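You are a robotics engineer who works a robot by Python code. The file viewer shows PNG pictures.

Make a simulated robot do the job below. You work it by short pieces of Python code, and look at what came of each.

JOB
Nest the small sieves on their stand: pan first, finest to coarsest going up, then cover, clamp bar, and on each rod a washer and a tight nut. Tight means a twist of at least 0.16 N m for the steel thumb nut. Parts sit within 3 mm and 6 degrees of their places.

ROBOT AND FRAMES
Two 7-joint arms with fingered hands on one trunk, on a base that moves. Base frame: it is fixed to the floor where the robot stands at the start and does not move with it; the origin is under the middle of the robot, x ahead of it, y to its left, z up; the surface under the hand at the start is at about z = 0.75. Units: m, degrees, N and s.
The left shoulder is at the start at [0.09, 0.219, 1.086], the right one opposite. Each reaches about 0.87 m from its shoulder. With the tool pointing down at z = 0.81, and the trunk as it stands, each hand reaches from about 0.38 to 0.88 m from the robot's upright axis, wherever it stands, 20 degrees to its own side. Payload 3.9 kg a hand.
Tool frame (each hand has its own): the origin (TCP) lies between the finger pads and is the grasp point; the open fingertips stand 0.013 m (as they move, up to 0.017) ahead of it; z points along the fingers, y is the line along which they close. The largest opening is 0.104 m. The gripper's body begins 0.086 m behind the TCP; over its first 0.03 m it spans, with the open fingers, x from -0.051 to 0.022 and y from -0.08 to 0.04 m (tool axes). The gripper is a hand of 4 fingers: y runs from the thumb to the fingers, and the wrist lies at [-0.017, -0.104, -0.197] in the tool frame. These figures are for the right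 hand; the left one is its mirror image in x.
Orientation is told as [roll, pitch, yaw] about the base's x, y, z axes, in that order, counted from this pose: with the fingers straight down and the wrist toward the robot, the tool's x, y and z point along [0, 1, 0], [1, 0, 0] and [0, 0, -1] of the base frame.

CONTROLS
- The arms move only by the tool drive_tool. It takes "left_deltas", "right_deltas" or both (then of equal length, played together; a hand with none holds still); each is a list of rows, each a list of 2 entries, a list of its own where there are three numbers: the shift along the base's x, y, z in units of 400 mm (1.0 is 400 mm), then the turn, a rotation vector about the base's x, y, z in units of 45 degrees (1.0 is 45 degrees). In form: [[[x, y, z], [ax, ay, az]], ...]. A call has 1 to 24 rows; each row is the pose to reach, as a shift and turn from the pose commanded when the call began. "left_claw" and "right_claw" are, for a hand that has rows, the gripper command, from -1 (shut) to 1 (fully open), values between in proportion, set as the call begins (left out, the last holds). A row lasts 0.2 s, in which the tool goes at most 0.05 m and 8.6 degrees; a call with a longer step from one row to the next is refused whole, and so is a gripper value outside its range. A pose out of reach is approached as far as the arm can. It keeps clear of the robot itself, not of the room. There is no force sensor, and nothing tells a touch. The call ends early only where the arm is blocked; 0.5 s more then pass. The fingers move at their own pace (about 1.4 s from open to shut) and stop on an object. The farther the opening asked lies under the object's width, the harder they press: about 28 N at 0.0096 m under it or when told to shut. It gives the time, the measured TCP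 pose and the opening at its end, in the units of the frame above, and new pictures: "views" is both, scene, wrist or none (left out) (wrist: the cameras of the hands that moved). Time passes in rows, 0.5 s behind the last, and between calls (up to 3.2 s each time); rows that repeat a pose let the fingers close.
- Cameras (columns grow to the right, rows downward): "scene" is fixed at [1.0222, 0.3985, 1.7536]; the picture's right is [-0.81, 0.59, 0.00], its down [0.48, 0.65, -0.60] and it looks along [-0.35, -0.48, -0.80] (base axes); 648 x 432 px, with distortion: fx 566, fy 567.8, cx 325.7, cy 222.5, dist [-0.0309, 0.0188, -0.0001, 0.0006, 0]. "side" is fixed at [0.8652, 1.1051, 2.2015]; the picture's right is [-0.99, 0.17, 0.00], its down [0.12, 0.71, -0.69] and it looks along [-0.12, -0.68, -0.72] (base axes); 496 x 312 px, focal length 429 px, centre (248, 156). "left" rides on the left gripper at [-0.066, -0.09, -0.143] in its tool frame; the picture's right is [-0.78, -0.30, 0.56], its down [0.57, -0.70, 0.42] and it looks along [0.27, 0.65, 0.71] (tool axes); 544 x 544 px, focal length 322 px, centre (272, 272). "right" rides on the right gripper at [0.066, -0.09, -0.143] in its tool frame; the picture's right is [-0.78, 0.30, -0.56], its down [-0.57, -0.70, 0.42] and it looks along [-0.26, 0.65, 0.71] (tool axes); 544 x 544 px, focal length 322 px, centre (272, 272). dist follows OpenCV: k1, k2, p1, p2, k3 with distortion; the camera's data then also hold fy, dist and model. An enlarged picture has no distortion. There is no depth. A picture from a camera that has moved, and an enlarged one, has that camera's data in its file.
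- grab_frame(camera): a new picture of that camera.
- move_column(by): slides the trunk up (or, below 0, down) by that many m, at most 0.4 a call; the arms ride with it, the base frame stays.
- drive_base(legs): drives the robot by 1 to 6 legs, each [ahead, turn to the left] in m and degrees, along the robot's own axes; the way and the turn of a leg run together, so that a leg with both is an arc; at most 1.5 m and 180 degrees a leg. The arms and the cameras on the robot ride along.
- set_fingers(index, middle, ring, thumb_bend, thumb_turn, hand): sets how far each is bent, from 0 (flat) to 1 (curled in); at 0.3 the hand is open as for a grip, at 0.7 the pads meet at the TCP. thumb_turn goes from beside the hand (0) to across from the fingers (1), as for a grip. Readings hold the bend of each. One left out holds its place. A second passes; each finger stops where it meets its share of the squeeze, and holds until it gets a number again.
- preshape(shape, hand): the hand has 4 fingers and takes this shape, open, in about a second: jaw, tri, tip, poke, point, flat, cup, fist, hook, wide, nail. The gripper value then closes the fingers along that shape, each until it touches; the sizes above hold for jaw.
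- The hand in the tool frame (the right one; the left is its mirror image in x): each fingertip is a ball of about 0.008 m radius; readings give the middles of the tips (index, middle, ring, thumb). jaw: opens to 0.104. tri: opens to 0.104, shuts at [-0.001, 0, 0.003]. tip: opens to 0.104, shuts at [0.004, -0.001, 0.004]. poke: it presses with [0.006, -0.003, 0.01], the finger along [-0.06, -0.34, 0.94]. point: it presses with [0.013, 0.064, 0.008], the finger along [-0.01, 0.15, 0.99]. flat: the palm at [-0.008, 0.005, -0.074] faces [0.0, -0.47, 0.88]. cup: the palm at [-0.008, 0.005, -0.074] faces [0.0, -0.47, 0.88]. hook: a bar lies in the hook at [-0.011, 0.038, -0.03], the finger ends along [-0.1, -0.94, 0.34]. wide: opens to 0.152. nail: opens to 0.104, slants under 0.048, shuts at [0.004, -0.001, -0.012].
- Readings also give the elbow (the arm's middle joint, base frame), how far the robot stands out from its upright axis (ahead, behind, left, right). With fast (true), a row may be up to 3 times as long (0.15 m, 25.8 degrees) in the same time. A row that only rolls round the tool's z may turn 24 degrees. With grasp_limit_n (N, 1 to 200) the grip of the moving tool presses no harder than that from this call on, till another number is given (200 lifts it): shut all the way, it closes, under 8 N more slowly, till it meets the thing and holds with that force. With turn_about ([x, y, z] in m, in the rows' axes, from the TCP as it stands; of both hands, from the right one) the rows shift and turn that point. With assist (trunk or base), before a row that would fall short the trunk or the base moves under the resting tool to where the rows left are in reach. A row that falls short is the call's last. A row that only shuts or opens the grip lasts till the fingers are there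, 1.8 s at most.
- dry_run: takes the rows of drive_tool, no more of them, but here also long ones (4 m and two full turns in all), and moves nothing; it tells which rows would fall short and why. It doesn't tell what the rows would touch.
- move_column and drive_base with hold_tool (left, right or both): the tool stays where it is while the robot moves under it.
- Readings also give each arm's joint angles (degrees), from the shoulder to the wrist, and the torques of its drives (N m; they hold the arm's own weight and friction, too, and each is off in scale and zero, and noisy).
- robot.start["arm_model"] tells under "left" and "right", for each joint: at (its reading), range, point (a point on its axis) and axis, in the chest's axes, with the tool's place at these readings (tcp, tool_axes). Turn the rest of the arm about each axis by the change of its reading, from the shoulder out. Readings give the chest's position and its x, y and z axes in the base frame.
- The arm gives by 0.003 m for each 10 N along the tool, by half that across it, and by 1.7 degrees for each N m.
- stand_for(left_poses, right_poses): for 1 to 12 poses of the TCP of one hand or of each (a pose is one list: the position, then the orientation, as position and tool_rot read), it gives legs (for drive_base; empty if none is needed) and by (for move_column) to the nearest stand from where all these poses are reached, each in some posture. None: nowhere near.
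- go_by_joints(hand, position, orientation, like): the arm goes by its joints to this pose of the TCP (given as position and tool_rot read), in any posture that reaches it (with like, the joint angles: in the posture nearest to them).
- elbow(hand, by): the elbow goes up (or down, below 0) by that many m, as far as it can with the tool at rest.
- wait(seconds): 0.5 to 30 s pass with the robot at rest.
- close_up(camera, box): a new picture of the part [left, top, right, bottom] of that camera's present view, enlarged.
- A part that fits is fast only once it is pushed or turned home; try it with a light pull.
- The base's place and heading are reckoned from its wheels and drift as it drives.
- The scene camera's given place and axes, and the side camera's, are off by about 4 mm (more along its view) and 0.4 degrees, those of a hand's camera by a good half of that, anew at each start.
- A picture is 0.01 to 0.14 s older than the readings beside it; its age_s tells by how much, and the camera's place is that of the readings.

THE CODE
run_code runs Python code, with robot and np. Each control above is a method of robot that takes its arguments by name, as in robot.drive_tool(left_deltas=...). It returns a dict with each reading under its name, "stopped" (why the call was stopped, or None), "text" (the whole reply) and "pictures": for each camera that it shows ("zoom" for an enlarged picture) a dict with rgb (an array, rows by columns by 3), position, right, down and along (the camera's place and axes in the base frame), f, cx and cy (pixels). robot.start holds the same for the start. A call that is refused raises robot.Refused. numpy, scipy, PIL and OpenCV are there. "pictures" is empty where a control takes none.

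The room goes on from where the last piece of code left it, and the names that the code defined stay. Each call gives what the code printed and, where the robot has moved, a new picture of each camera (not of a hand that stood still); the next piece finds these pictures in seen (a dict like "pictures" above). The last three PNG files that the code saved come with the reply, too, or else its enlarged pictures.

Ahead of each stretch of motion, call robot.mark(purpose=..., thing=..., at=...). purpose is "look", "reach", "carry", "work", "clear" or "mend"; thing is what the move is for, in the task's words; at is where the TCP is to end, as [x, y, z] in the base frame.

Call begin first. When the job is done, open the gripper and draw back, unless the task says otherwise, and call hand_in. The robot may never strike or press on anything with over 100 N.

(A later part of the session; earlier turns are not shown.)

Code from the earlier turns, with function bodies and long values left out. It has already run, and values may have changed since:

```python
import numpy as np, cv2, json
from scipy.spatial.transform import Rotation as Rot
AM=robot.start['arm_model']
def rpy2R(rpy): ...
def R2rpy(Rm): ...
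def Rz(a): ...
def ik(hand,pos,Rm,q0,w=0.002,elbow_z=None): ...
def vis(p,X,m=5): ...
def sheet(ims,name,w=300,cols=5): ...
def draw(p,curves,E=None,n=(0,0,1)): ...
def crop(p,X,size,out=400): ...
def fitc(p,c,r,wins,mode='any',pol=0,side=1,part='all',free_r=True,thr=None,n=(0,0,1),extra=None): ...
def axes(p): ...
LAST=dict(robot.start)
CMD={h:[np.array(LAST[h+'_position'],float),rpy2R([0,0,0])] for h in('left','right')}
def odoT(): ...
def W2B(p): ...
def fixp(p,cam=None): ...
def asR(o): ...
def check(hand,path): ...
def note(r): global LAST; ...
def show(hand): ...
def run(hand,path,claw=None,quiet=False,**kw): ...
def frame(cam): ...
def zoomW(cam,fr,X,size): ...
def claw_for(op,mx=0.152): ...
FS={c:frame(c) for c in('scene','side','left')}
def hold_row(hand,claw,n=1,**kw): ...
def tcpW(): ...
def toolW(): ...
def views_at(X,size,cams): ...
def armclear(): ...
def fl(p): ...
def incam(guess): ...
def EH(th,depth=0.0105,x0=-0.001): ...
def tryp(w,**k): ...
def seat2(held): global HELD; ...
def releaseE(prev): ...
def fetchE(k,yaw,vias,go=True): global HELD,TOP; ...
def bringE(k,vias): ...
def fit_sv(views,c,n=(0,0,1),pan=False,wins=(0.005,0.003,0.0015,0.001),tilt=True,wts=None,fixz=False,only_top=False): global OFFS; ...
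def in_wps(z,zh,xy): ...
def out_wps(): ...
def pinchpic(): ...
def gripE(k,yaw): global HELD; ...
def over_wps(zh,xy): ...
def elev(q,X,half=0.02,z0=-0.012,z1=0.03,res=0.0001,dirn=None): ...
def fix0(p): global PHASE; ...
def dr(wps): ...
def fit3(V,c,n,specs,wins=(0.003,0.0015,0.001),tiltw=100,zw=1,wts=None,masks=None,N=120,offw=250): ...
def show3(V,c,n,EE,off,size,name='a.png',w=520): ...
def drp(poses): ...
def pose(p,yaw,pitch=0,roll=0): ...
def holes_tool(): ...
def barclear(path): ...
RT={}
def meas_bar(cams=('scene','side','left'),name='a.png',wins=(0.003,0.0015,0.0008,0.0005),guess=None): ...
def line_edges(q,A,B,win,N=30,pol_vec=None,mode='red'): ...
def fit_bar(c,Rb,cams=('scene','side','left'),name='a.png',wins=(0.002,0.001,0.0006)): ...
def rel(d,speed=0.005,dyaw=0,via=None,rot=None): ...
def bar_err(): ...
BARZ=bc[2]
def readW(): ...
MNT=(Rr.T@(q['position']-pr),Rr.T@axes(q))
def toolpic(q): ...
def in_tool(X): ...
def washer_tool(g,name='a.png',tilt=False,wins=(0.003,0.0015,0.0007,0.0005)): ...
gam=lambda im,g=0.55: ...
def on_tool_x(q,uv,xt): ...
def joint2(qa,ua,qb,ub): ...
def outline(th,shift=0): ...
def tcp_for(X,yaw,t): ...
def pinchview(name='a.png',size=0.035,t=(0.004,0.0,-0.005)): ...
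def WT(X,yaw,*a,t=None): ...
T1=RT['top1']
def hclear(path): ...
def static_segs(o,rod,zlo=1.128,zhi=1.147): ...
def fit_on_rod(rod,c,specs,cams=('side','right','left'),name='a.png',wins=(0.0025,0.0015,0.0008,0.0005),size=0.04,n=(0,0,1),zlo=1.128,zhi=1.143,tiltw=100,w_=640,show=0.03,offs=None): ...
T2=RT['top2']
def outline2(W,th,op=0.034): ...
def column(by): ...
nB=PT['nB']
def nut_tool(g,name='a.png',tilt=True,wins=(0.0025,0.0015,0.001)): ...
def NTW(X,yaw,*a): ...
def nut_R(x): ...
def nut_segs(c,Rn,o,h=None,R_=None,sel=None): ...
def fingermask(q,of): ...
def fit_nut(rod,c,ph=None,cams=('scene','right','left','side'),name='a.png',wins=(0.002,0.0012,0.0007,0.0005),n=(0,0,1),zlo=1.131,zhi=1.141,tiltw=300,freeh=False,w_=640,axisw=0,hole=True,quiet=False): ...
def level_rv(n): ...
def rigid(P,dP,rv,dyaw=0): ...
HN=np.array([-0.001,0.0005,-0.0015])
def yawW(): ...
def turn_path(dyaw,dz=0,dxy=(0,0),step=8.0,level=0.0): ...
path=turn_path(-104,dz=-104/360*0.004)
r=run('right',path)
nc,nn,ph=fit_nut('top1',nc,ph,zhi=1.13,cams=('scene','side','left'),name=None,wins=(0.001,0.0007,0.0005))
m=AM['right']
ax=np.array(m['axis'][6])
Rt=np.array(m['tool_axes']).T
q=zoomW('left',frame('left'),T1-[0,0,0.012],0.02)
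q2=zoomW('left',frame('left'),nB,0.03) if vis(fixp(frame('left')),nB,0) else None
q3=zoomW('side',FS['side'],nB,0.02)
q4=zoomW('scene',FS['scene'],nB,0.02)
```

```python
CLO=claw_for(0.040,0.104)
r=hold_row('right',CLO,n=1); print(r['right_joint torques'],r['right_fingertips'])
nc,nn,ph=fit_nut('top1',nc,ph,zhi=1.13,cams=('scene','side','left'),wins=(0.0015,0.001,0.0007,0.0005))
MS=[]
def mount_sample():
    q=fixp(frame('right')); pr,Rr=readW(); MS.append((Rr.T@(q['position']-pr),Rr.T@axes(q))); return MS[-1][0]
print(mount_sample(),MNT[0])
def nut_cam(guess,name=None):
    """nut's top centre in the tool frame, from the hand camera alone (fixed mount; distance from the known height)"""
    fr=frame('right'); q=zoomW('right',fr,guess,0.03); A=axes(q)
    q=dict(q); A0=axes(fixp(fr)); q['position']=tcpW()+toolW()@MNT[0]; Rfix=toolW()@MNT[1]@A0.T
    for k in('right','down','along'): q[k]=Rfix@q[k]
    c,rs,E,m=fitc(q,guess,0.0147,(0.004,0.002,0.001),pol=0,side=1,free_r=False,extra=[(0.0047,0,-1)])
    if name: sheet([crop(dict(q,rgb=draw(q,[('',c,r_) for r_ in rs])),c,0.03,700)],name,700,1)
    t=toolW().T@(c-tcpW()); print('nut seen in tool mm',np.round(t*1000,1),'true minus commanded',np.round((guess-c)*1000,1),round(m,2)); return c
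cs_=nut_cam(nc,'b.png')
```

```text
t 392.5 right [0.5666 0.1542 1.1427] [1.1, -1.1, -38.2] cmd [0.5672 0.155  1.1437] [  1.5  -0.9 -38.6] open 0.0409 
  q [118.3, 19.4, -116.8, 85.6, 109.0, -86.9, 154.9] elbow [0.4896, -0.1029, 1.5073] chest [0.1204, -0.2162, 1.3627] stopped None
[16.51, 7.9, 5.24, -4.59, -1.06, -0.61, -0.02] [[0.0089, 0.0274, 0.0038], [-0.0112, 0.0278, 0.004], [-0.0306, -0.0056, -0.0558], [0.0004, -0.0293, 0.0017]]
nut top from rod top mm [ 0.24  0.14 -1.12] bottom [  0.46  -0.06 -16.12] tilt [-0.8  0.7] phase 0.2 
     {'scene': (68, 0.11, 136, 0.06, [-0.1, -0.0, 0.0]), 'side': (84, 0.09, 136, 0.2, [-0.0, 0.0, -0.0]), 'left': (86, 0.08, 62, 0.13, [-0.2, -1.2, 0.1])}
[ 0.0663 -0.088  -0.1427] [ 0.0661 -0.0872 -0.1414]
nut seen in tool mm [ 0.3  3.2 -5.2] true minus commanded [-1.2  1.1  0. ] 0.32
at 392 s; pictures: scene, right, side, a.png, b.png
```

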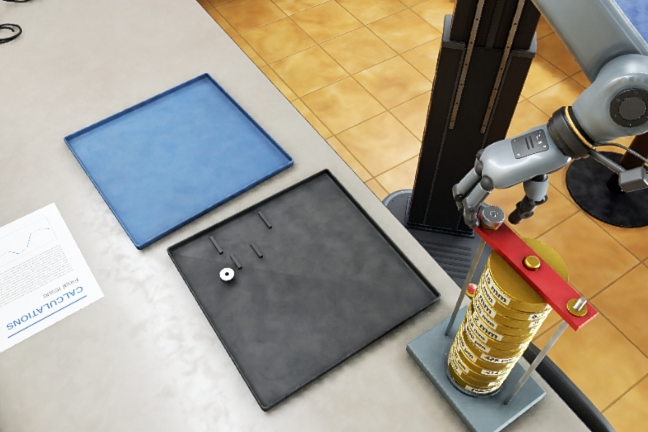

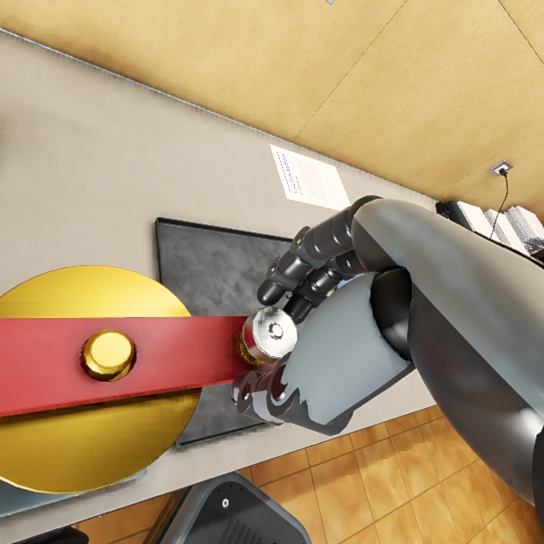

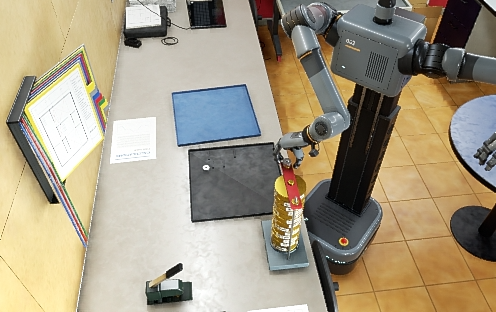

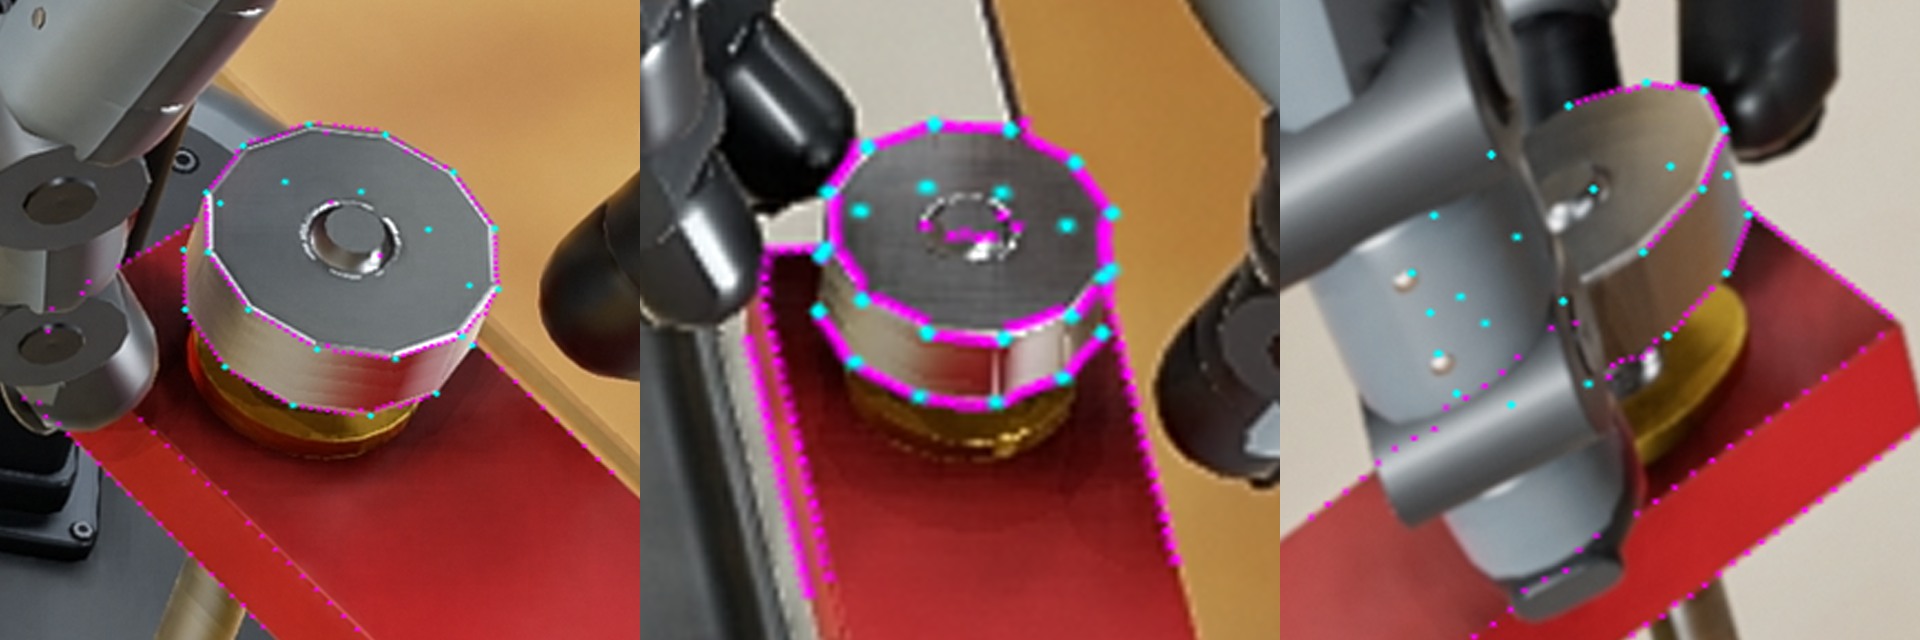

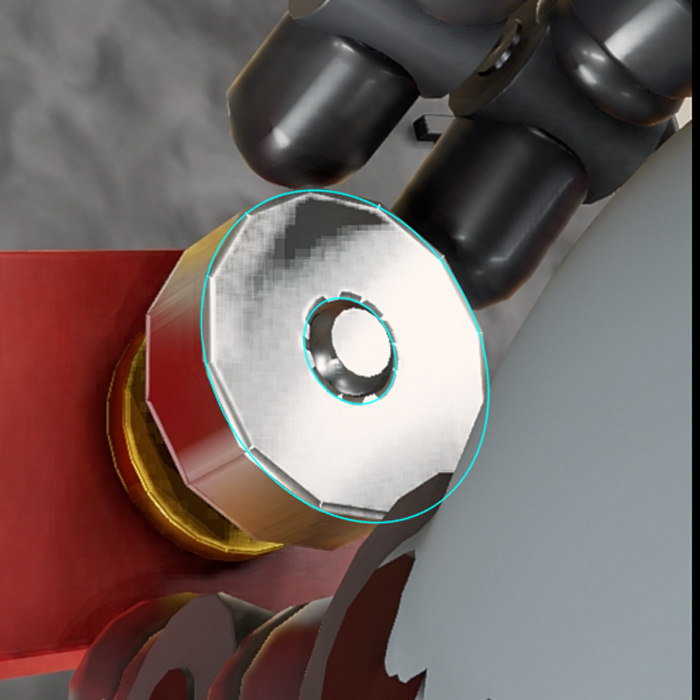

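```python
CP=np.array(LAST['chest position']); CA=np.array(LAST['chest axes']).T
def ikW(p,yaw,q0,ez=None):
    pb,Rb=pose(p,yaw); q,e1,e2,pts=ik('right',CA.T@(pb-CP),CA.T@Rb,np.array(q0,float),elbow_z=None if ez is None else ez-CP[2]); return q,e1,e2,CP+CA@pts[3]
for T,ys in((T1,range(-60,181,30)),(T2,range(-15,150,20))):
  for ez in(1.25,1.33,1.42):
    q=np.array([80,40,-80,100,50,-85,100.]); print('elbow z',ez)
    ys=list(ys); res={}
    for seq in([y for y in ys if y>=20],[y for y in ys if y<20][::-1]):
        q=np.array([80,40,-80,100,50,-85,100.])
        for y in seq:
            q,e1,e2,el=ikW([T[0],T[1],1.146],y,q,ez); res[y]=(np.round(q).astype(int).tolist(),round(e1*1000),round(e2),np.round(el,2).tolist())
    for y in ys: print('  ',y,*res[y])
```

```text
elbow z 1.25
   -60 [94, 20, -87, 72, 93, -115, 170] 0 0 [0.53, -0.11, 1.4]
   -30 [85, 27, -79, 89, 69, -115, 148] 0 0 [0.57, -0.15, 1.37]
   0 [64, 27, -63, 100, 36, -115, 112] 0 0 [0.57, -0.19, 1.27]
   30 [57, 35, -59, 110, 31, -98, 84] 0 0 [0.58, -0.24, 1.26]
   60 [52, 41, -53, 114, 38, -80, 54] 0 0 [0.59, -0.28, 1.25]
   90 [50, 43, -46, 110, 57, -70, 18] 0 0 [0.59, -0.29, 1.25]
   120 [52, 38, -39, 100, 79, -76, -21] 0 0 [0.59, -0.27, 1.25]
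   150 [57, 28, -33, 83, 88, -94, -55] 0 0 [0.57, -0.21, 1.25]
   180 [63, 15, -25, 64, 83, -115, -84] 0 0 [0.54, -0.15, 1.27]
elbow z 1.33
   -60 [94, 20, -87, 72, 93, -115, 170] 0 0 [0.53, -0.11, 1.4]
   -30 [85, 27, -79, 89, 69, -115, 148] 0 0 [0.57, -0.15, 1.37]
   0 [75, 34, -74, 103, 49, -108, 121] 0 0 [0.59, -0.19, 1.33]
   30 [71, 44, -73, 112, 43, -90, 95] 0 0 [0.61, -0.24, 1.33]
   60 [67, 52, -70, 116, 46, -69, 65] 0 0 [0.62, -0.28, 1.33]
   90 [65, 55, -64, 112, 66, -56, 25] 0 0 [0.62, -0.3, 1.33]
   120 [66, 51, -58, 100, 93, -60, -20] 0 0 [0.62, -0.28, 1.33]
   150 [70, 41, -56, 83, 109, -78, -57] 0 0 [0.61, -0.23, 1.33]
   180 [75, 29, -53, 64, 110, -99, -86] 0 0 [0.58, -0.17, 1.33]
elbow z 1.42
   -60 [98, 20, -92, 72, 98, -111, 170] 0 0 [0.53, -0.11, 1.42]
   -30 [96, 29, -91, 90, 81, -106, 151] 0 0 [0.56, -0.14, 1.42]
   0 [92, 38, -91, 105, 65, -95, 129] 0 0 [0.59, -0.18, 1.42]
   30 [90, 48, -92, 114, 53, -78, 105] 0 0 [0.61, -0.23, 1.42]
   60 [88, 57, -93, 117, 52, -56, 77] 0 0 [0.62, -0.28, 1.42]
   90 [87, 60, -90, 113, 73, -40, 33] 0 0 [0.62, -0.29, 1.42]
   120 [86, 56, -83, 100, 111, -45, -24] 0 0 [0.62, -0.27, 1.41]
   150 [89, 46, -83, 81, 132, -64, -66] 0 0 [0.6, -0.22, 1.41]
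   180 [93, 33, -87, 60, 140, -86, -97] 0 0 [0.57, -0.16, 1.41]
elbow z 1.25
   -15 [99, -12, -104, 20, 86, -88, 110] 8 1 [0.39, -0.03, 1.36]
   5 [77, -7, -50, 40, 19, -94, 89] 0 0 [0.44, -0.06, 1.3]
   25 [70, 2, -51, 57, 20, -88, 74] 0 0 [0.48, -0.09, 1.28]
   45 [64, 5, -45, 65, 21, -81, 54] 0 0 [0.49, -0.11, 1.25]
   65 [63, 9, -43, 69, 31, -74, 33] 0 0 [0.51, -0.13, 1.25]
   85 [63, 8, -37, 66, 42, -71, 7] 0 0 [0.51, -0.13, 1.25]
   105 [66, 2, -23, 56, 48, -76, -23] 0 0 [0.49, -0.1, 1.26]
   125 [79, 0, -19, 32, 61, -78, -52] 0 0 [0.48, -0.07, 1.33]
   145 [87, 3, -40, 21, 90, -81, -73] 20 3 [0.48, -0.07, 1.36]
elbow z 1.33
   -15 [99, -12, -106, 21, 88, -88, 110] 8 1 [0.39, -0.03, 1.37]
   5 [85, 2, -73, 46, 46, -91, 99] 0 0 [0.47, -0.07, 1.34]
   25 [82, 12, -73, 63, 45, -82, 87] 0 0 [0.52, -0.1, 1.33]
   45 [79, 19, -72, 71, 46, -72, 70] 0 0 [0.54, -0.13, 1.33]
   65 [78, 23, -70, 73, 54, -61, 48] 0 0 [0.56, -0.14, 1.33]
   85 [77, 24, -66, 70, 67, -56, 20] 0 0 [0.56, -0.15, 1.33]
   105 [78, 20, -60, 60, 82, -59, -13] 0 0 [0.55, -0.13, 1.33]
   125 [82, 7, -43, 35, 85, -72, -49] 0 0 [0.5, -0.09, 1.34]
   145 [88, 3, -40, 21, 91, -81, -73] 20 3 [0.48, -0.07, 1.37]
elbow z 1.42
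   -15 [100, -12, -108, 21, 90, -88, 110] 8 1 [0.39, -0.03, 1.37]
   5 [101, 5, -102, 51, 79, -79, 107] 0 0 [0.47, -0.06, 1.41]
   25 [99, 16, -98, 66, 69, -70, 96] 0 0 [0.51, -0.09, 1.41]
   45 [98, 23, -99, 74, 68, -57, 81] 0 0 [0.54, -0.12, 1.42]
   65 [97, 27, -98, 76, 73, -45, 59] 0 0 [0.56, -0.14, 1.42]
   85 [96, 28, -95, 72, 90, -38, 25] 0 0 [0.56, -0.14, 1.42]
   105 [95, 24, -91, 59, 116, -43, -17] 0 0 [0.55, -0.12, 1.41]
   125 [95, 10, -86, 28, 134, -62, -56] 0 0 [0.5, -0.08, 1.39]
   145 [88, 3, -41, 21, 92, -81, -73] 20 3 [0.48, -0.07, 1.37]
at 392 s; pictures: none, as the robot has not moved
```

```python
def errW(rod,yaw):
    tab=ERR[rod]; ys=sorted(tab); return np.array([np.interp(yaw,ys,[tab[y][i] for y in ys]) for i in range(3)])
ERR={'top1':{-38:np.array([-0.0012,0.0011,0]),130:np.array([0.0005,0.0005,0])}}
HN=np.array([-0.001,0.001,-0.001])
def nut_pose(rod,yaw,ztop):
    Rw=rpy2R([0,0,yaw]); return (W2B(np.r_[RT[rod][:2],ztop]-errW(rod,yaw)-Rw@HN),odoT()[0].T@Rw)
def wind_back(rod,y1,ztop,claw=None,pre=0):
    y0=yawW(); N=int(np.ceil((y1-y0-14)/23.5)); a=nut_pose(rod,y0+7,ztop); b=nut_pose(rod,y1,ztop); mid=(a[0]+b[0])/2
    path=[tuple(CMD['right'])]*pre+[(mid,a[1])]+[(mid,nut_pose(rod,y,ztop)[1]) for y in np.linspace(y0+7,y1-7,N+1)[1:]]+[b]
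    c=check('right',path); assert c.startswith('every'),c
    return run('right',path,claw=claw)
r=note(robot.elbow(hand='right',by=-0.10)); show('right')
r=wind_back('top1',165,nc[2]); print(r['right_joint torques'],armclear())
print(mount_sample())
cs_=nut_cam(nc,'b.png')
```

```text
t 393.8 right [0.5671 0.1541 1.1427] [1.2, -1.0, -38.5] cmd [0.5672 0.155  1.1437] [  1.5  -0.9 -38.6] open 0.0409 
  q [94.1, 25.9, -89.7, 86.5, 82.3, -109.1, 157.3] elbow [0.5527, -0.1328, 1.4108] chest [0.1214, -0.2171, 1.3645] stopped None
Traceback (most recent call last):
  File "code146", line 13, in <module>
    r=wind_back('top1',165,nc[2]); print(r['right_joint torques'],armclear())
  File "code146", line 10, in wind_back
    c=check('right',path); assert c.startswith('every'),c
                                  ~~~~~~~~~~~~^^^^^^^^^
AssertionError: right hand would fall short: row 10, 11 (row 10: the arm would meet the robot's body; short by 0.0 m and 114.0 degrees; another posture of the arm reaches the last pose; with assist the robot looks for a place from which the rows are in reach)
at 394 s; pictures: scene, side
```

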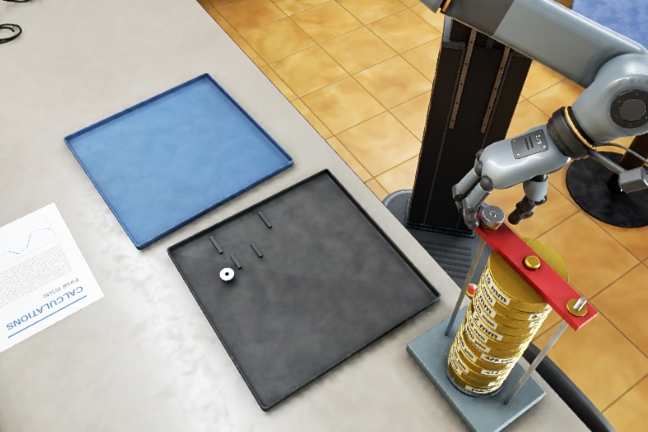

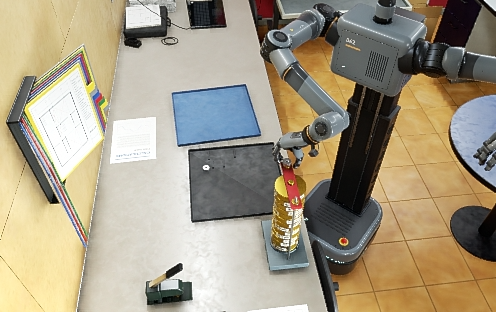

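```python
def rows_of(hand,path):
    p0,Rs=CMD[hand]; out=[]; prev=np.zeros(3)
    for p,Rm in path:
        v=Rot.from_matrix(Rm@Rs.T).as_rotvec(degrees=True); a=np.linalg.norm(v)
        if a>90:
            alt=v*(a-360)/a
            if np.linalg.norm(alt-prev)<np.linalg.norm(v-prev): v=alt
        prev=v; out.append([[float(x) for x in (p-p0)/0.4],[float(x) for x in v/45]])
    return out
try:
    r=wind_back('top1',165,nc[2]); print(r['right_joint torques'],armclear())
    print(mount_sample())
    cs_=nut_cam(nc,'b.png')
except robot.Refused as ex: print('refused',ex)
```

```text
t 396.6 right [0.5686 0.1505 1.1479] [-0.3, -0.3, 164.7] cmd [0.5684 0.1524 1.148 ] [  0.    0.  164.5] open 0.0409 
  q [81.1, 40.0, -69.1, 73.8, 124.4, -80.9, -76.2] elbow [0.6002, -0.2031, 1.3721] chest [0.1202, -0.2163, 1.3639] stopped None
[18.79, 4.42, 8.86, 0.31, -0.07, 0.11, 0.07] [np.float64(0.221), np.float64(0.274)]
[ 0.066  -0.0847 -0.1424]
nut seen in tool mm [-3.2  0.4 -1. ] true minus commanded [-0.4 -1.3  0. ] 0.26
at 397 s; pictures: scene, right, side, b.png
```

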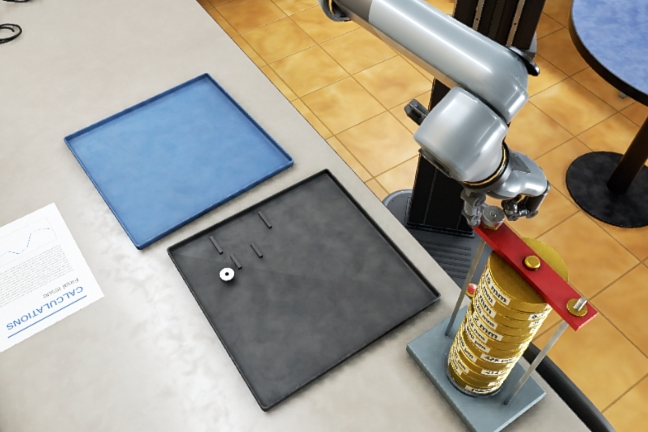

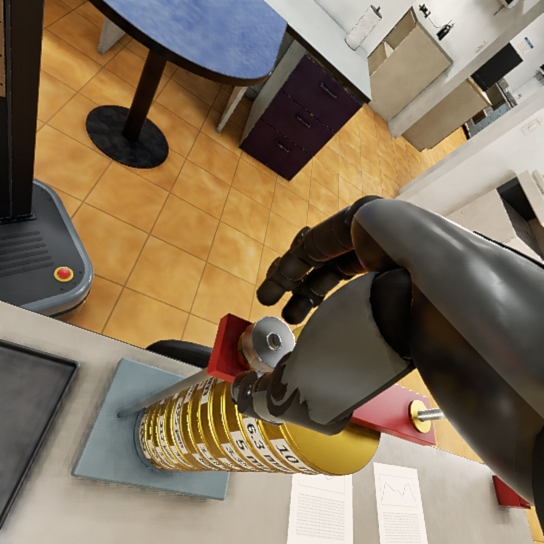

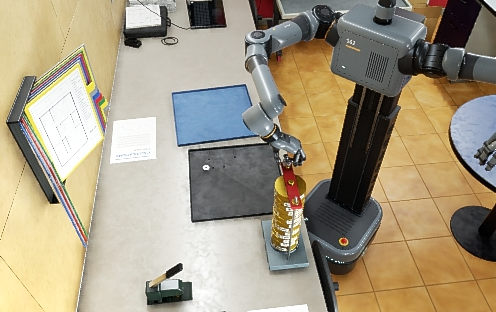

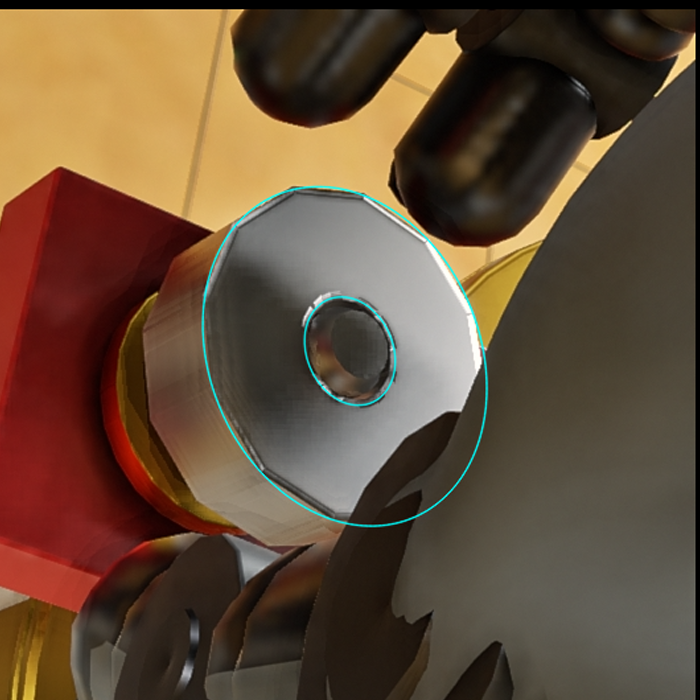

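```python
ERR['top1']={-38:np.array([-0.0012,0.0011,0]),165:np.array([-0.0004,-0.0013,0])}
PIT=0.00125; NLOG=[]
def grip_nut(rod,ztop,lim=None):
    kw={} if lim is None else {'grasp_limit_n':lim}
    return run('right',[nut_pose(rod,yawU(),ztop)]*2,claw=-1,quiet=True,**kw)
def yawU():
    y=yawW(); return y+360 if y<-120 else y
def stroke(rod,y1,ztop,step=8.55,feed=None):
    y0=yawU(); N=int(np.ceil((y0-y1)/step)); feed=PIT if feed is None else feed
    path=[nut_pose(rod,y0+(y1-y0)*k/N,ztop-feed*(y0-y1)/360*k/N-0.0005*min(1,k/3)) for k in range(1,N+1)]
    c=check('right',path); assert c.startswith('every'),c
    return run('right',path)
r=grip_nut('top1',nc[2]); print(r['right_opening'],r['right_joint torques']); assert 0.016<r['right_opening']<0.026
r=stroke('top1',-40,nc[2]); print(r['right_joint torques'],r['right_fingertips'])
nc,nn,ph=fit_nut('top1',nc-[0,0,0.0007],ph-205,zhi=1.13,cams=('scene','side','left'),wins=(0.0015,0.001,0.0007,0.0005))
```

```text
0.0275 [18.16, 4.78, 8.98, 0.62, -0.1, 0.16, 0.0]
Traceback (most recent call last):
  File "code148", line 13, in <module>
    r=grip_nut('top1',nc[2]); print(r['right_opening'],r['right_joint torques']); assert 0.016<r['right_opening']<0.026
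                                                                                         ^^^^^^^^^^^^^^^^^^^^^^^^^^^^^^
AssertionError
at 397 s; pictures: scene, right, side
```

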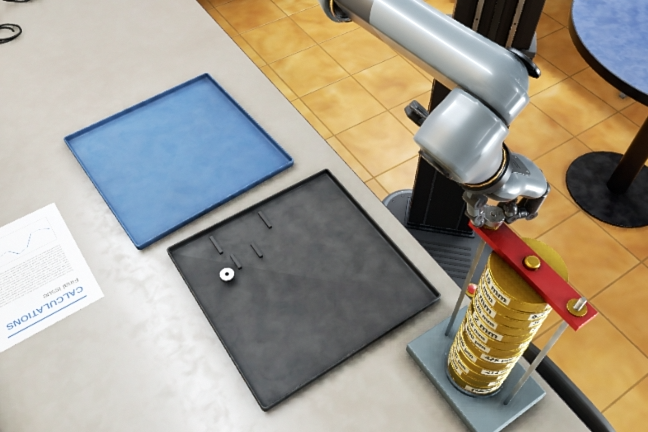

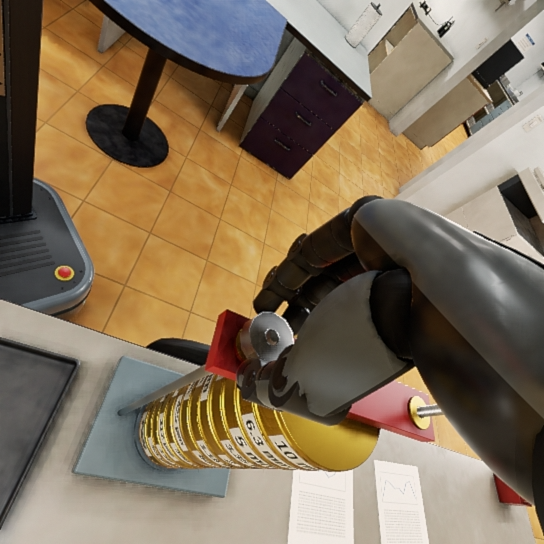

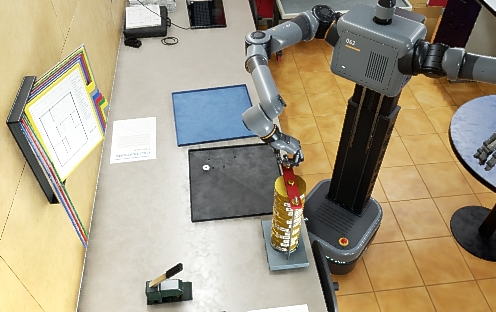

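```python
cs_=nut_cam(nc,'b.png')
r=stroke('top1',-40,nc[2]); print(r['right_joint torques'],r['right_fingertips'])
nc,nn,ph=fit_nut('top1',nc-[0,0,0.0007],ph-205,zhi=1.13,cams=('scene','side','left'),wins=(0.0015,0.001,0.0007,0.0005))
```

```text
nut seen in tool mm [-1.   1.9 -1. ] true minus commanded [ 0.7 -1.4  0. ] 0.26
t 402.7 right [0.5673 0.1534 1.1477] [0.0, 0.0, -40.6] cmd [0.5692 0.1545 1.1468] [  0.    0.  -40.5] open 0.0218 
  q [102.3, 25.3, -98.0, 84.7, 93.2, -102.6, 157.6] elbow [0.5431, -0.1243, 1.4456] chest [0.1195, -0.2154, 1.3632] stopped None
[17.76, 6.94, 7.71, -3.59, -1.75, -0.8, 0.17] [[0.0077, 0.0185, 0.0023], [-0.0112, 0.0161, 0.0023], [-0.0295, -0.0038, -0.0637], [0.0003, -0.018, 0.0016]]
nut top from rod top mm [ 0.27  0.12 -1.9 ] bottom [  0.66   0.01 -16.89] tilt [-1.5  0.4] phase 9.9 
     {'scene': (66, 0.09, 104, 0.06, [-0.1, 0.0, 0.0]), 'side': (68, 0.11, 92, 0.25, [-0.0, 0.0, 0.0]), 'left': (86, 0.11, 62, 0.14, [0.9, -0.2, 0.7])}
at 403 s; pictures: scene, right, side, b.png, a.png
```

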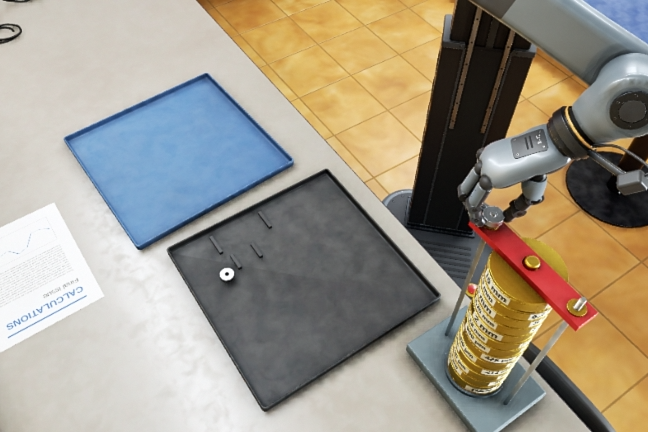

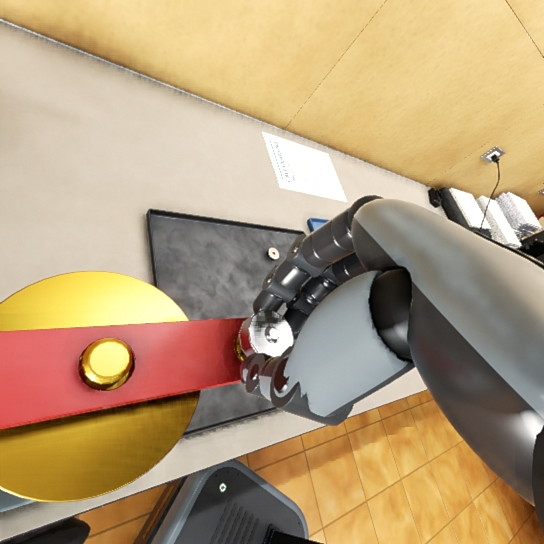

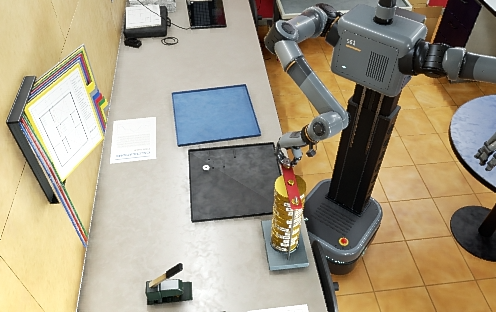

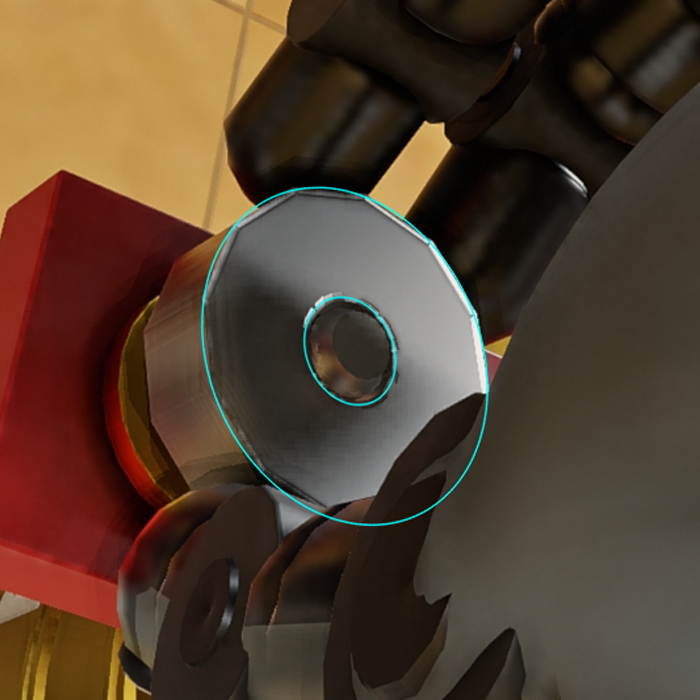

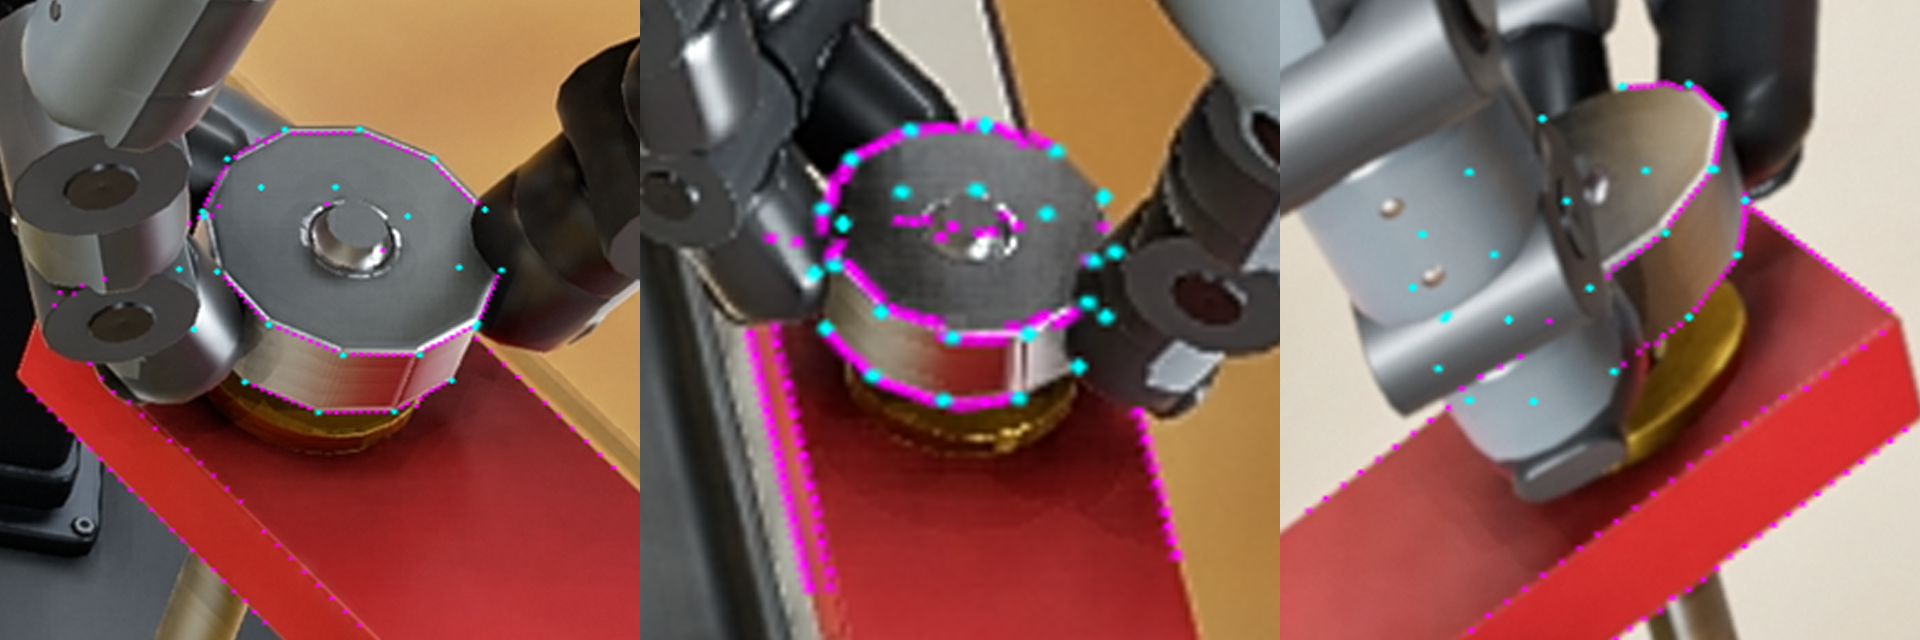

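```python
ERR['top1']={-38:np.array([-0.0008,0.0008,0]),165:np.array([0.0,-0.0013,0])}
CLO=claw_for(0.039,0.104)
def wind_back(rod,y1,ztop):
    y0=yawU(); N=int(np.ceil((y1-y0-14)/23.5)); a=nut_pose(rod,y0+7,ztop); b=nut_pose(rod,y1,ztop); mid=(a[0]+b[0])/2
    path=[tuple(CMD['right'])]+[(mid,a[1])]+[(mid,nut_pose(rod,y,ztop)[1]) for y in np.linspace(y0+7,y1-7,N+1)[1:]]+[b]
    c=check('right',path); assert c.startswith('every'),c
    r=run('right',path,claw=CLO,quiet=True); assert r['right_opening']>0.034; return r
def shut_stroke(rod,y1,ztop,step=8.58,feed=PIT):
    y0=yawU(); N=int(np.ceil((y0-y1)/step))
    path=[tuple(CMD['right'])]+[nut_pose(rod,y0+(y1-y0)*k/N,ztop-feed*(y0-y1)/360*k/N-0.0005*min(1,k/3)) for k in range(1,N+1)]
    c=check('right',path); assert c.startswith('every'),c
    return run('right',path,claw=-1,quiet=True)
def cycle(rod,y0,y1,cams=('scene','side','left'),name='a.png'):
    global nc,nn,ph
    z0,p0=nc[2],ph; r0=wind_back(rod,y0,z0); r=shut_stroke(rod,y1,z0); exp=PIT*(y0-y1)/360
    nc,nn,ph=fit_nut(rod,np.r_[RT[rod][:2],z0-exp*0.8],None,zhi=1.13,cams=cams,wins=(0.0015,0.001,0.0007,0.0005),quiet=True,name=name)
    lag=(ph-(p0-(y0-y1))+10)%30-10
    print('   t %.1f sank %.2f of %.2f mm, lag %.1f deg; open %.4f'%(r['clock'],(z0-nc[2])*1000,exp*1000,lag,r['right_opening']),r['right_joint torques'],'elbow',r0['right_elbow'][2],r['right_elbow'][2],'q',r['right_joint angles'][4:])
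    return z0-nc[2],exp,lag
for k in range(4):
    d,exp,lag=cycle('top1',160,-37)
    if d<0.5*exp: break
```

```text
nut top from rod top mm [ 0.2   0.08 -2.57] bottom [  0.46  -0.1  -17.57] tilt [-1.   0.7] phase 24.2 
   t 412.9 sank 0.67 of 0.68 mm, lag 1.2 deg; open 0.0206 [15.75, 4.99, 7.64, -1.56, -0.42, -0.78, -0.06] elbow 1.3787 1.4435 q [91.4, -102.5, 155.4]
nut top from rod top mm [ 0.27  0.03 -3.28] bottom [  0.55  -0.2  -18.28] tilt [-1.1  0.9] phase 14.8 
   t 422.6 sank 0.71 of 0.68 mm, lag 7.6 deg; open 0.0197 [15.48, 4.05, 7.53, -1.29, 0.04, -0.82, -0.2] elbow 1.3759 1.4472 q [90.9, -102.3, 155.7]
nut top from rod top mm [ 0.23  0.11 -3.92] bottom [  0.47  -0.05 -18.91] tilt [-0.9  0.6] phase 28.9 
   t 432.4 sank 0.64 of 0.68 mm, lag 1.0 deg; open 0.0193 [16.14, 6.19, 7.37, -2.33, -1.21, -1.04, 0.04] elbow 1.3771 1.4372 q [89.0, -103.7, 155.9]
nut top from rod top mm [ 0.32  0.07 -4.57] bottom [  0.72  -0.11 -19.56] tilt [-1.5  0.7] phase 14.7 
   t 442.6 sank 0.65 of 0.68 mm, lag 2.9 deg; open 0.0213 [16.55, 5.0, 7.81, -1.86, -0.68, -0.56, -0.09] elbow 1.3766 1.4391 q [89.6, -103.3, 155.5]
at 443 s; pictures: scene, right, side, a.png
```

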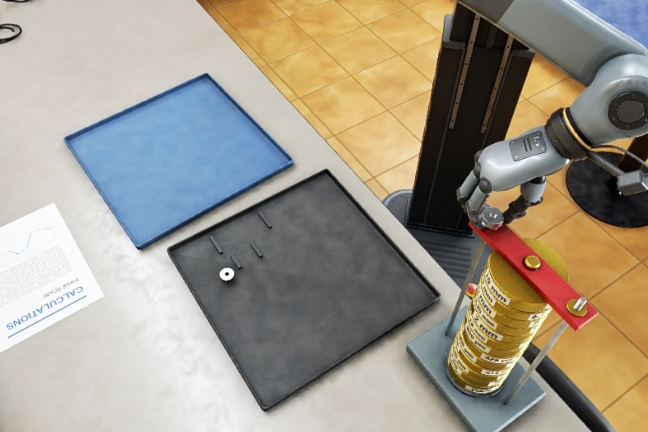

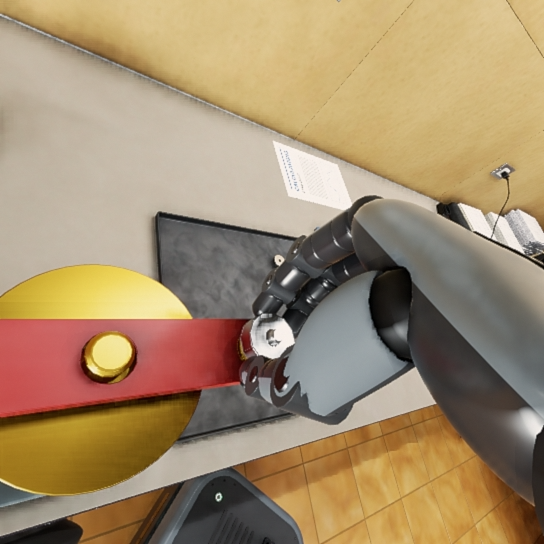

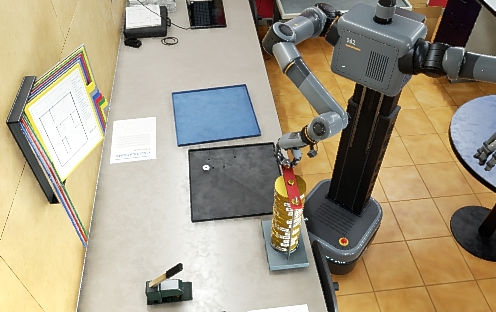

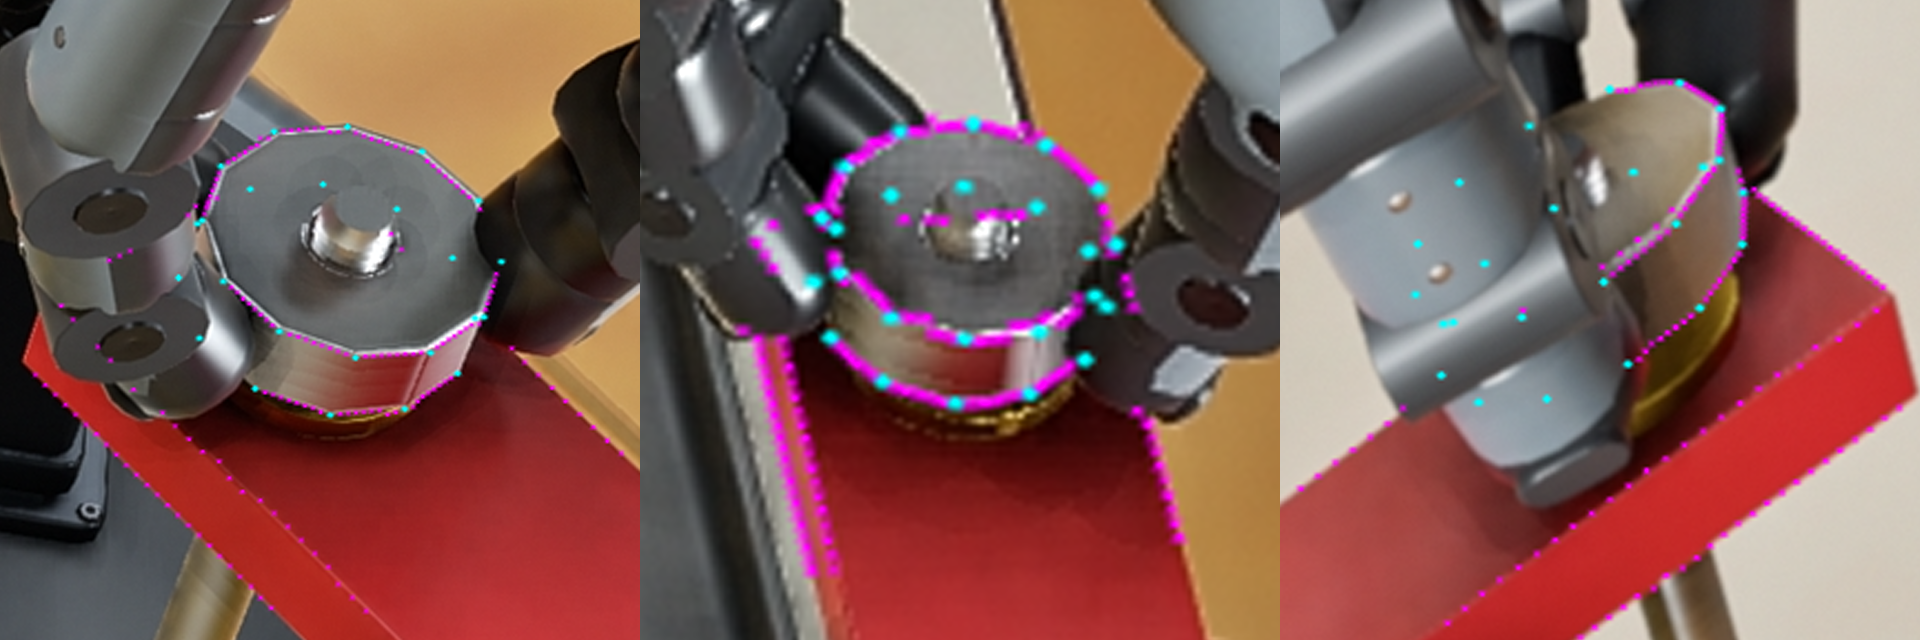

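```python
def bar_far(rod):
    """height of the bar's other end, from its washer, in the fixed cameras"""
    T=RT['top2' if rod=='top1' else 'top1']; X=np.r_[T[:2],BARZ+0.003]; Vv=views_at(X,0.025,('scene','side'))
    c,n,EE,info,of=fit3(Vv,X,(0,0,1),[(0.012,-0.0001,'all',1,'any',0)],wins=(0.0015,0.001,0.0006),tiltw=1e4,zw=1)
    print('   other washer off mm',np.round((c-X)*1000,2),info); return c
w0=bar_far('top1')
d,exp,lag=cycle('top1',160,-37)
w1=bar_far('top1')
```

```text
other washer off mm [ 0.26 -0.37  0.24] {'scene': (115, 0.05), 'side': (116, 0.09)}
nut top from rod top mm [ 0.31  0.09 -5.2 ] bottom [  0.72  -0.13 -20.19] tilt [-1.6  0.8] phase 10.4 
   t 452.4 sank 0.63 of 0.68 mm, lag 12.6 deg; open 0.0212 [16.0, 4.18, 7.34, -1.46, -0.19, -0.77, -0.11] elbow 1.379 1.436 q [89.0, -103.4, 156.1]
   other washer off mm [ 0.26 -0.37  0.25] {'scene': (115, 0.04), 'side': (116, 0.09)}
at 452 s; pictures: scene, side, a.png
```

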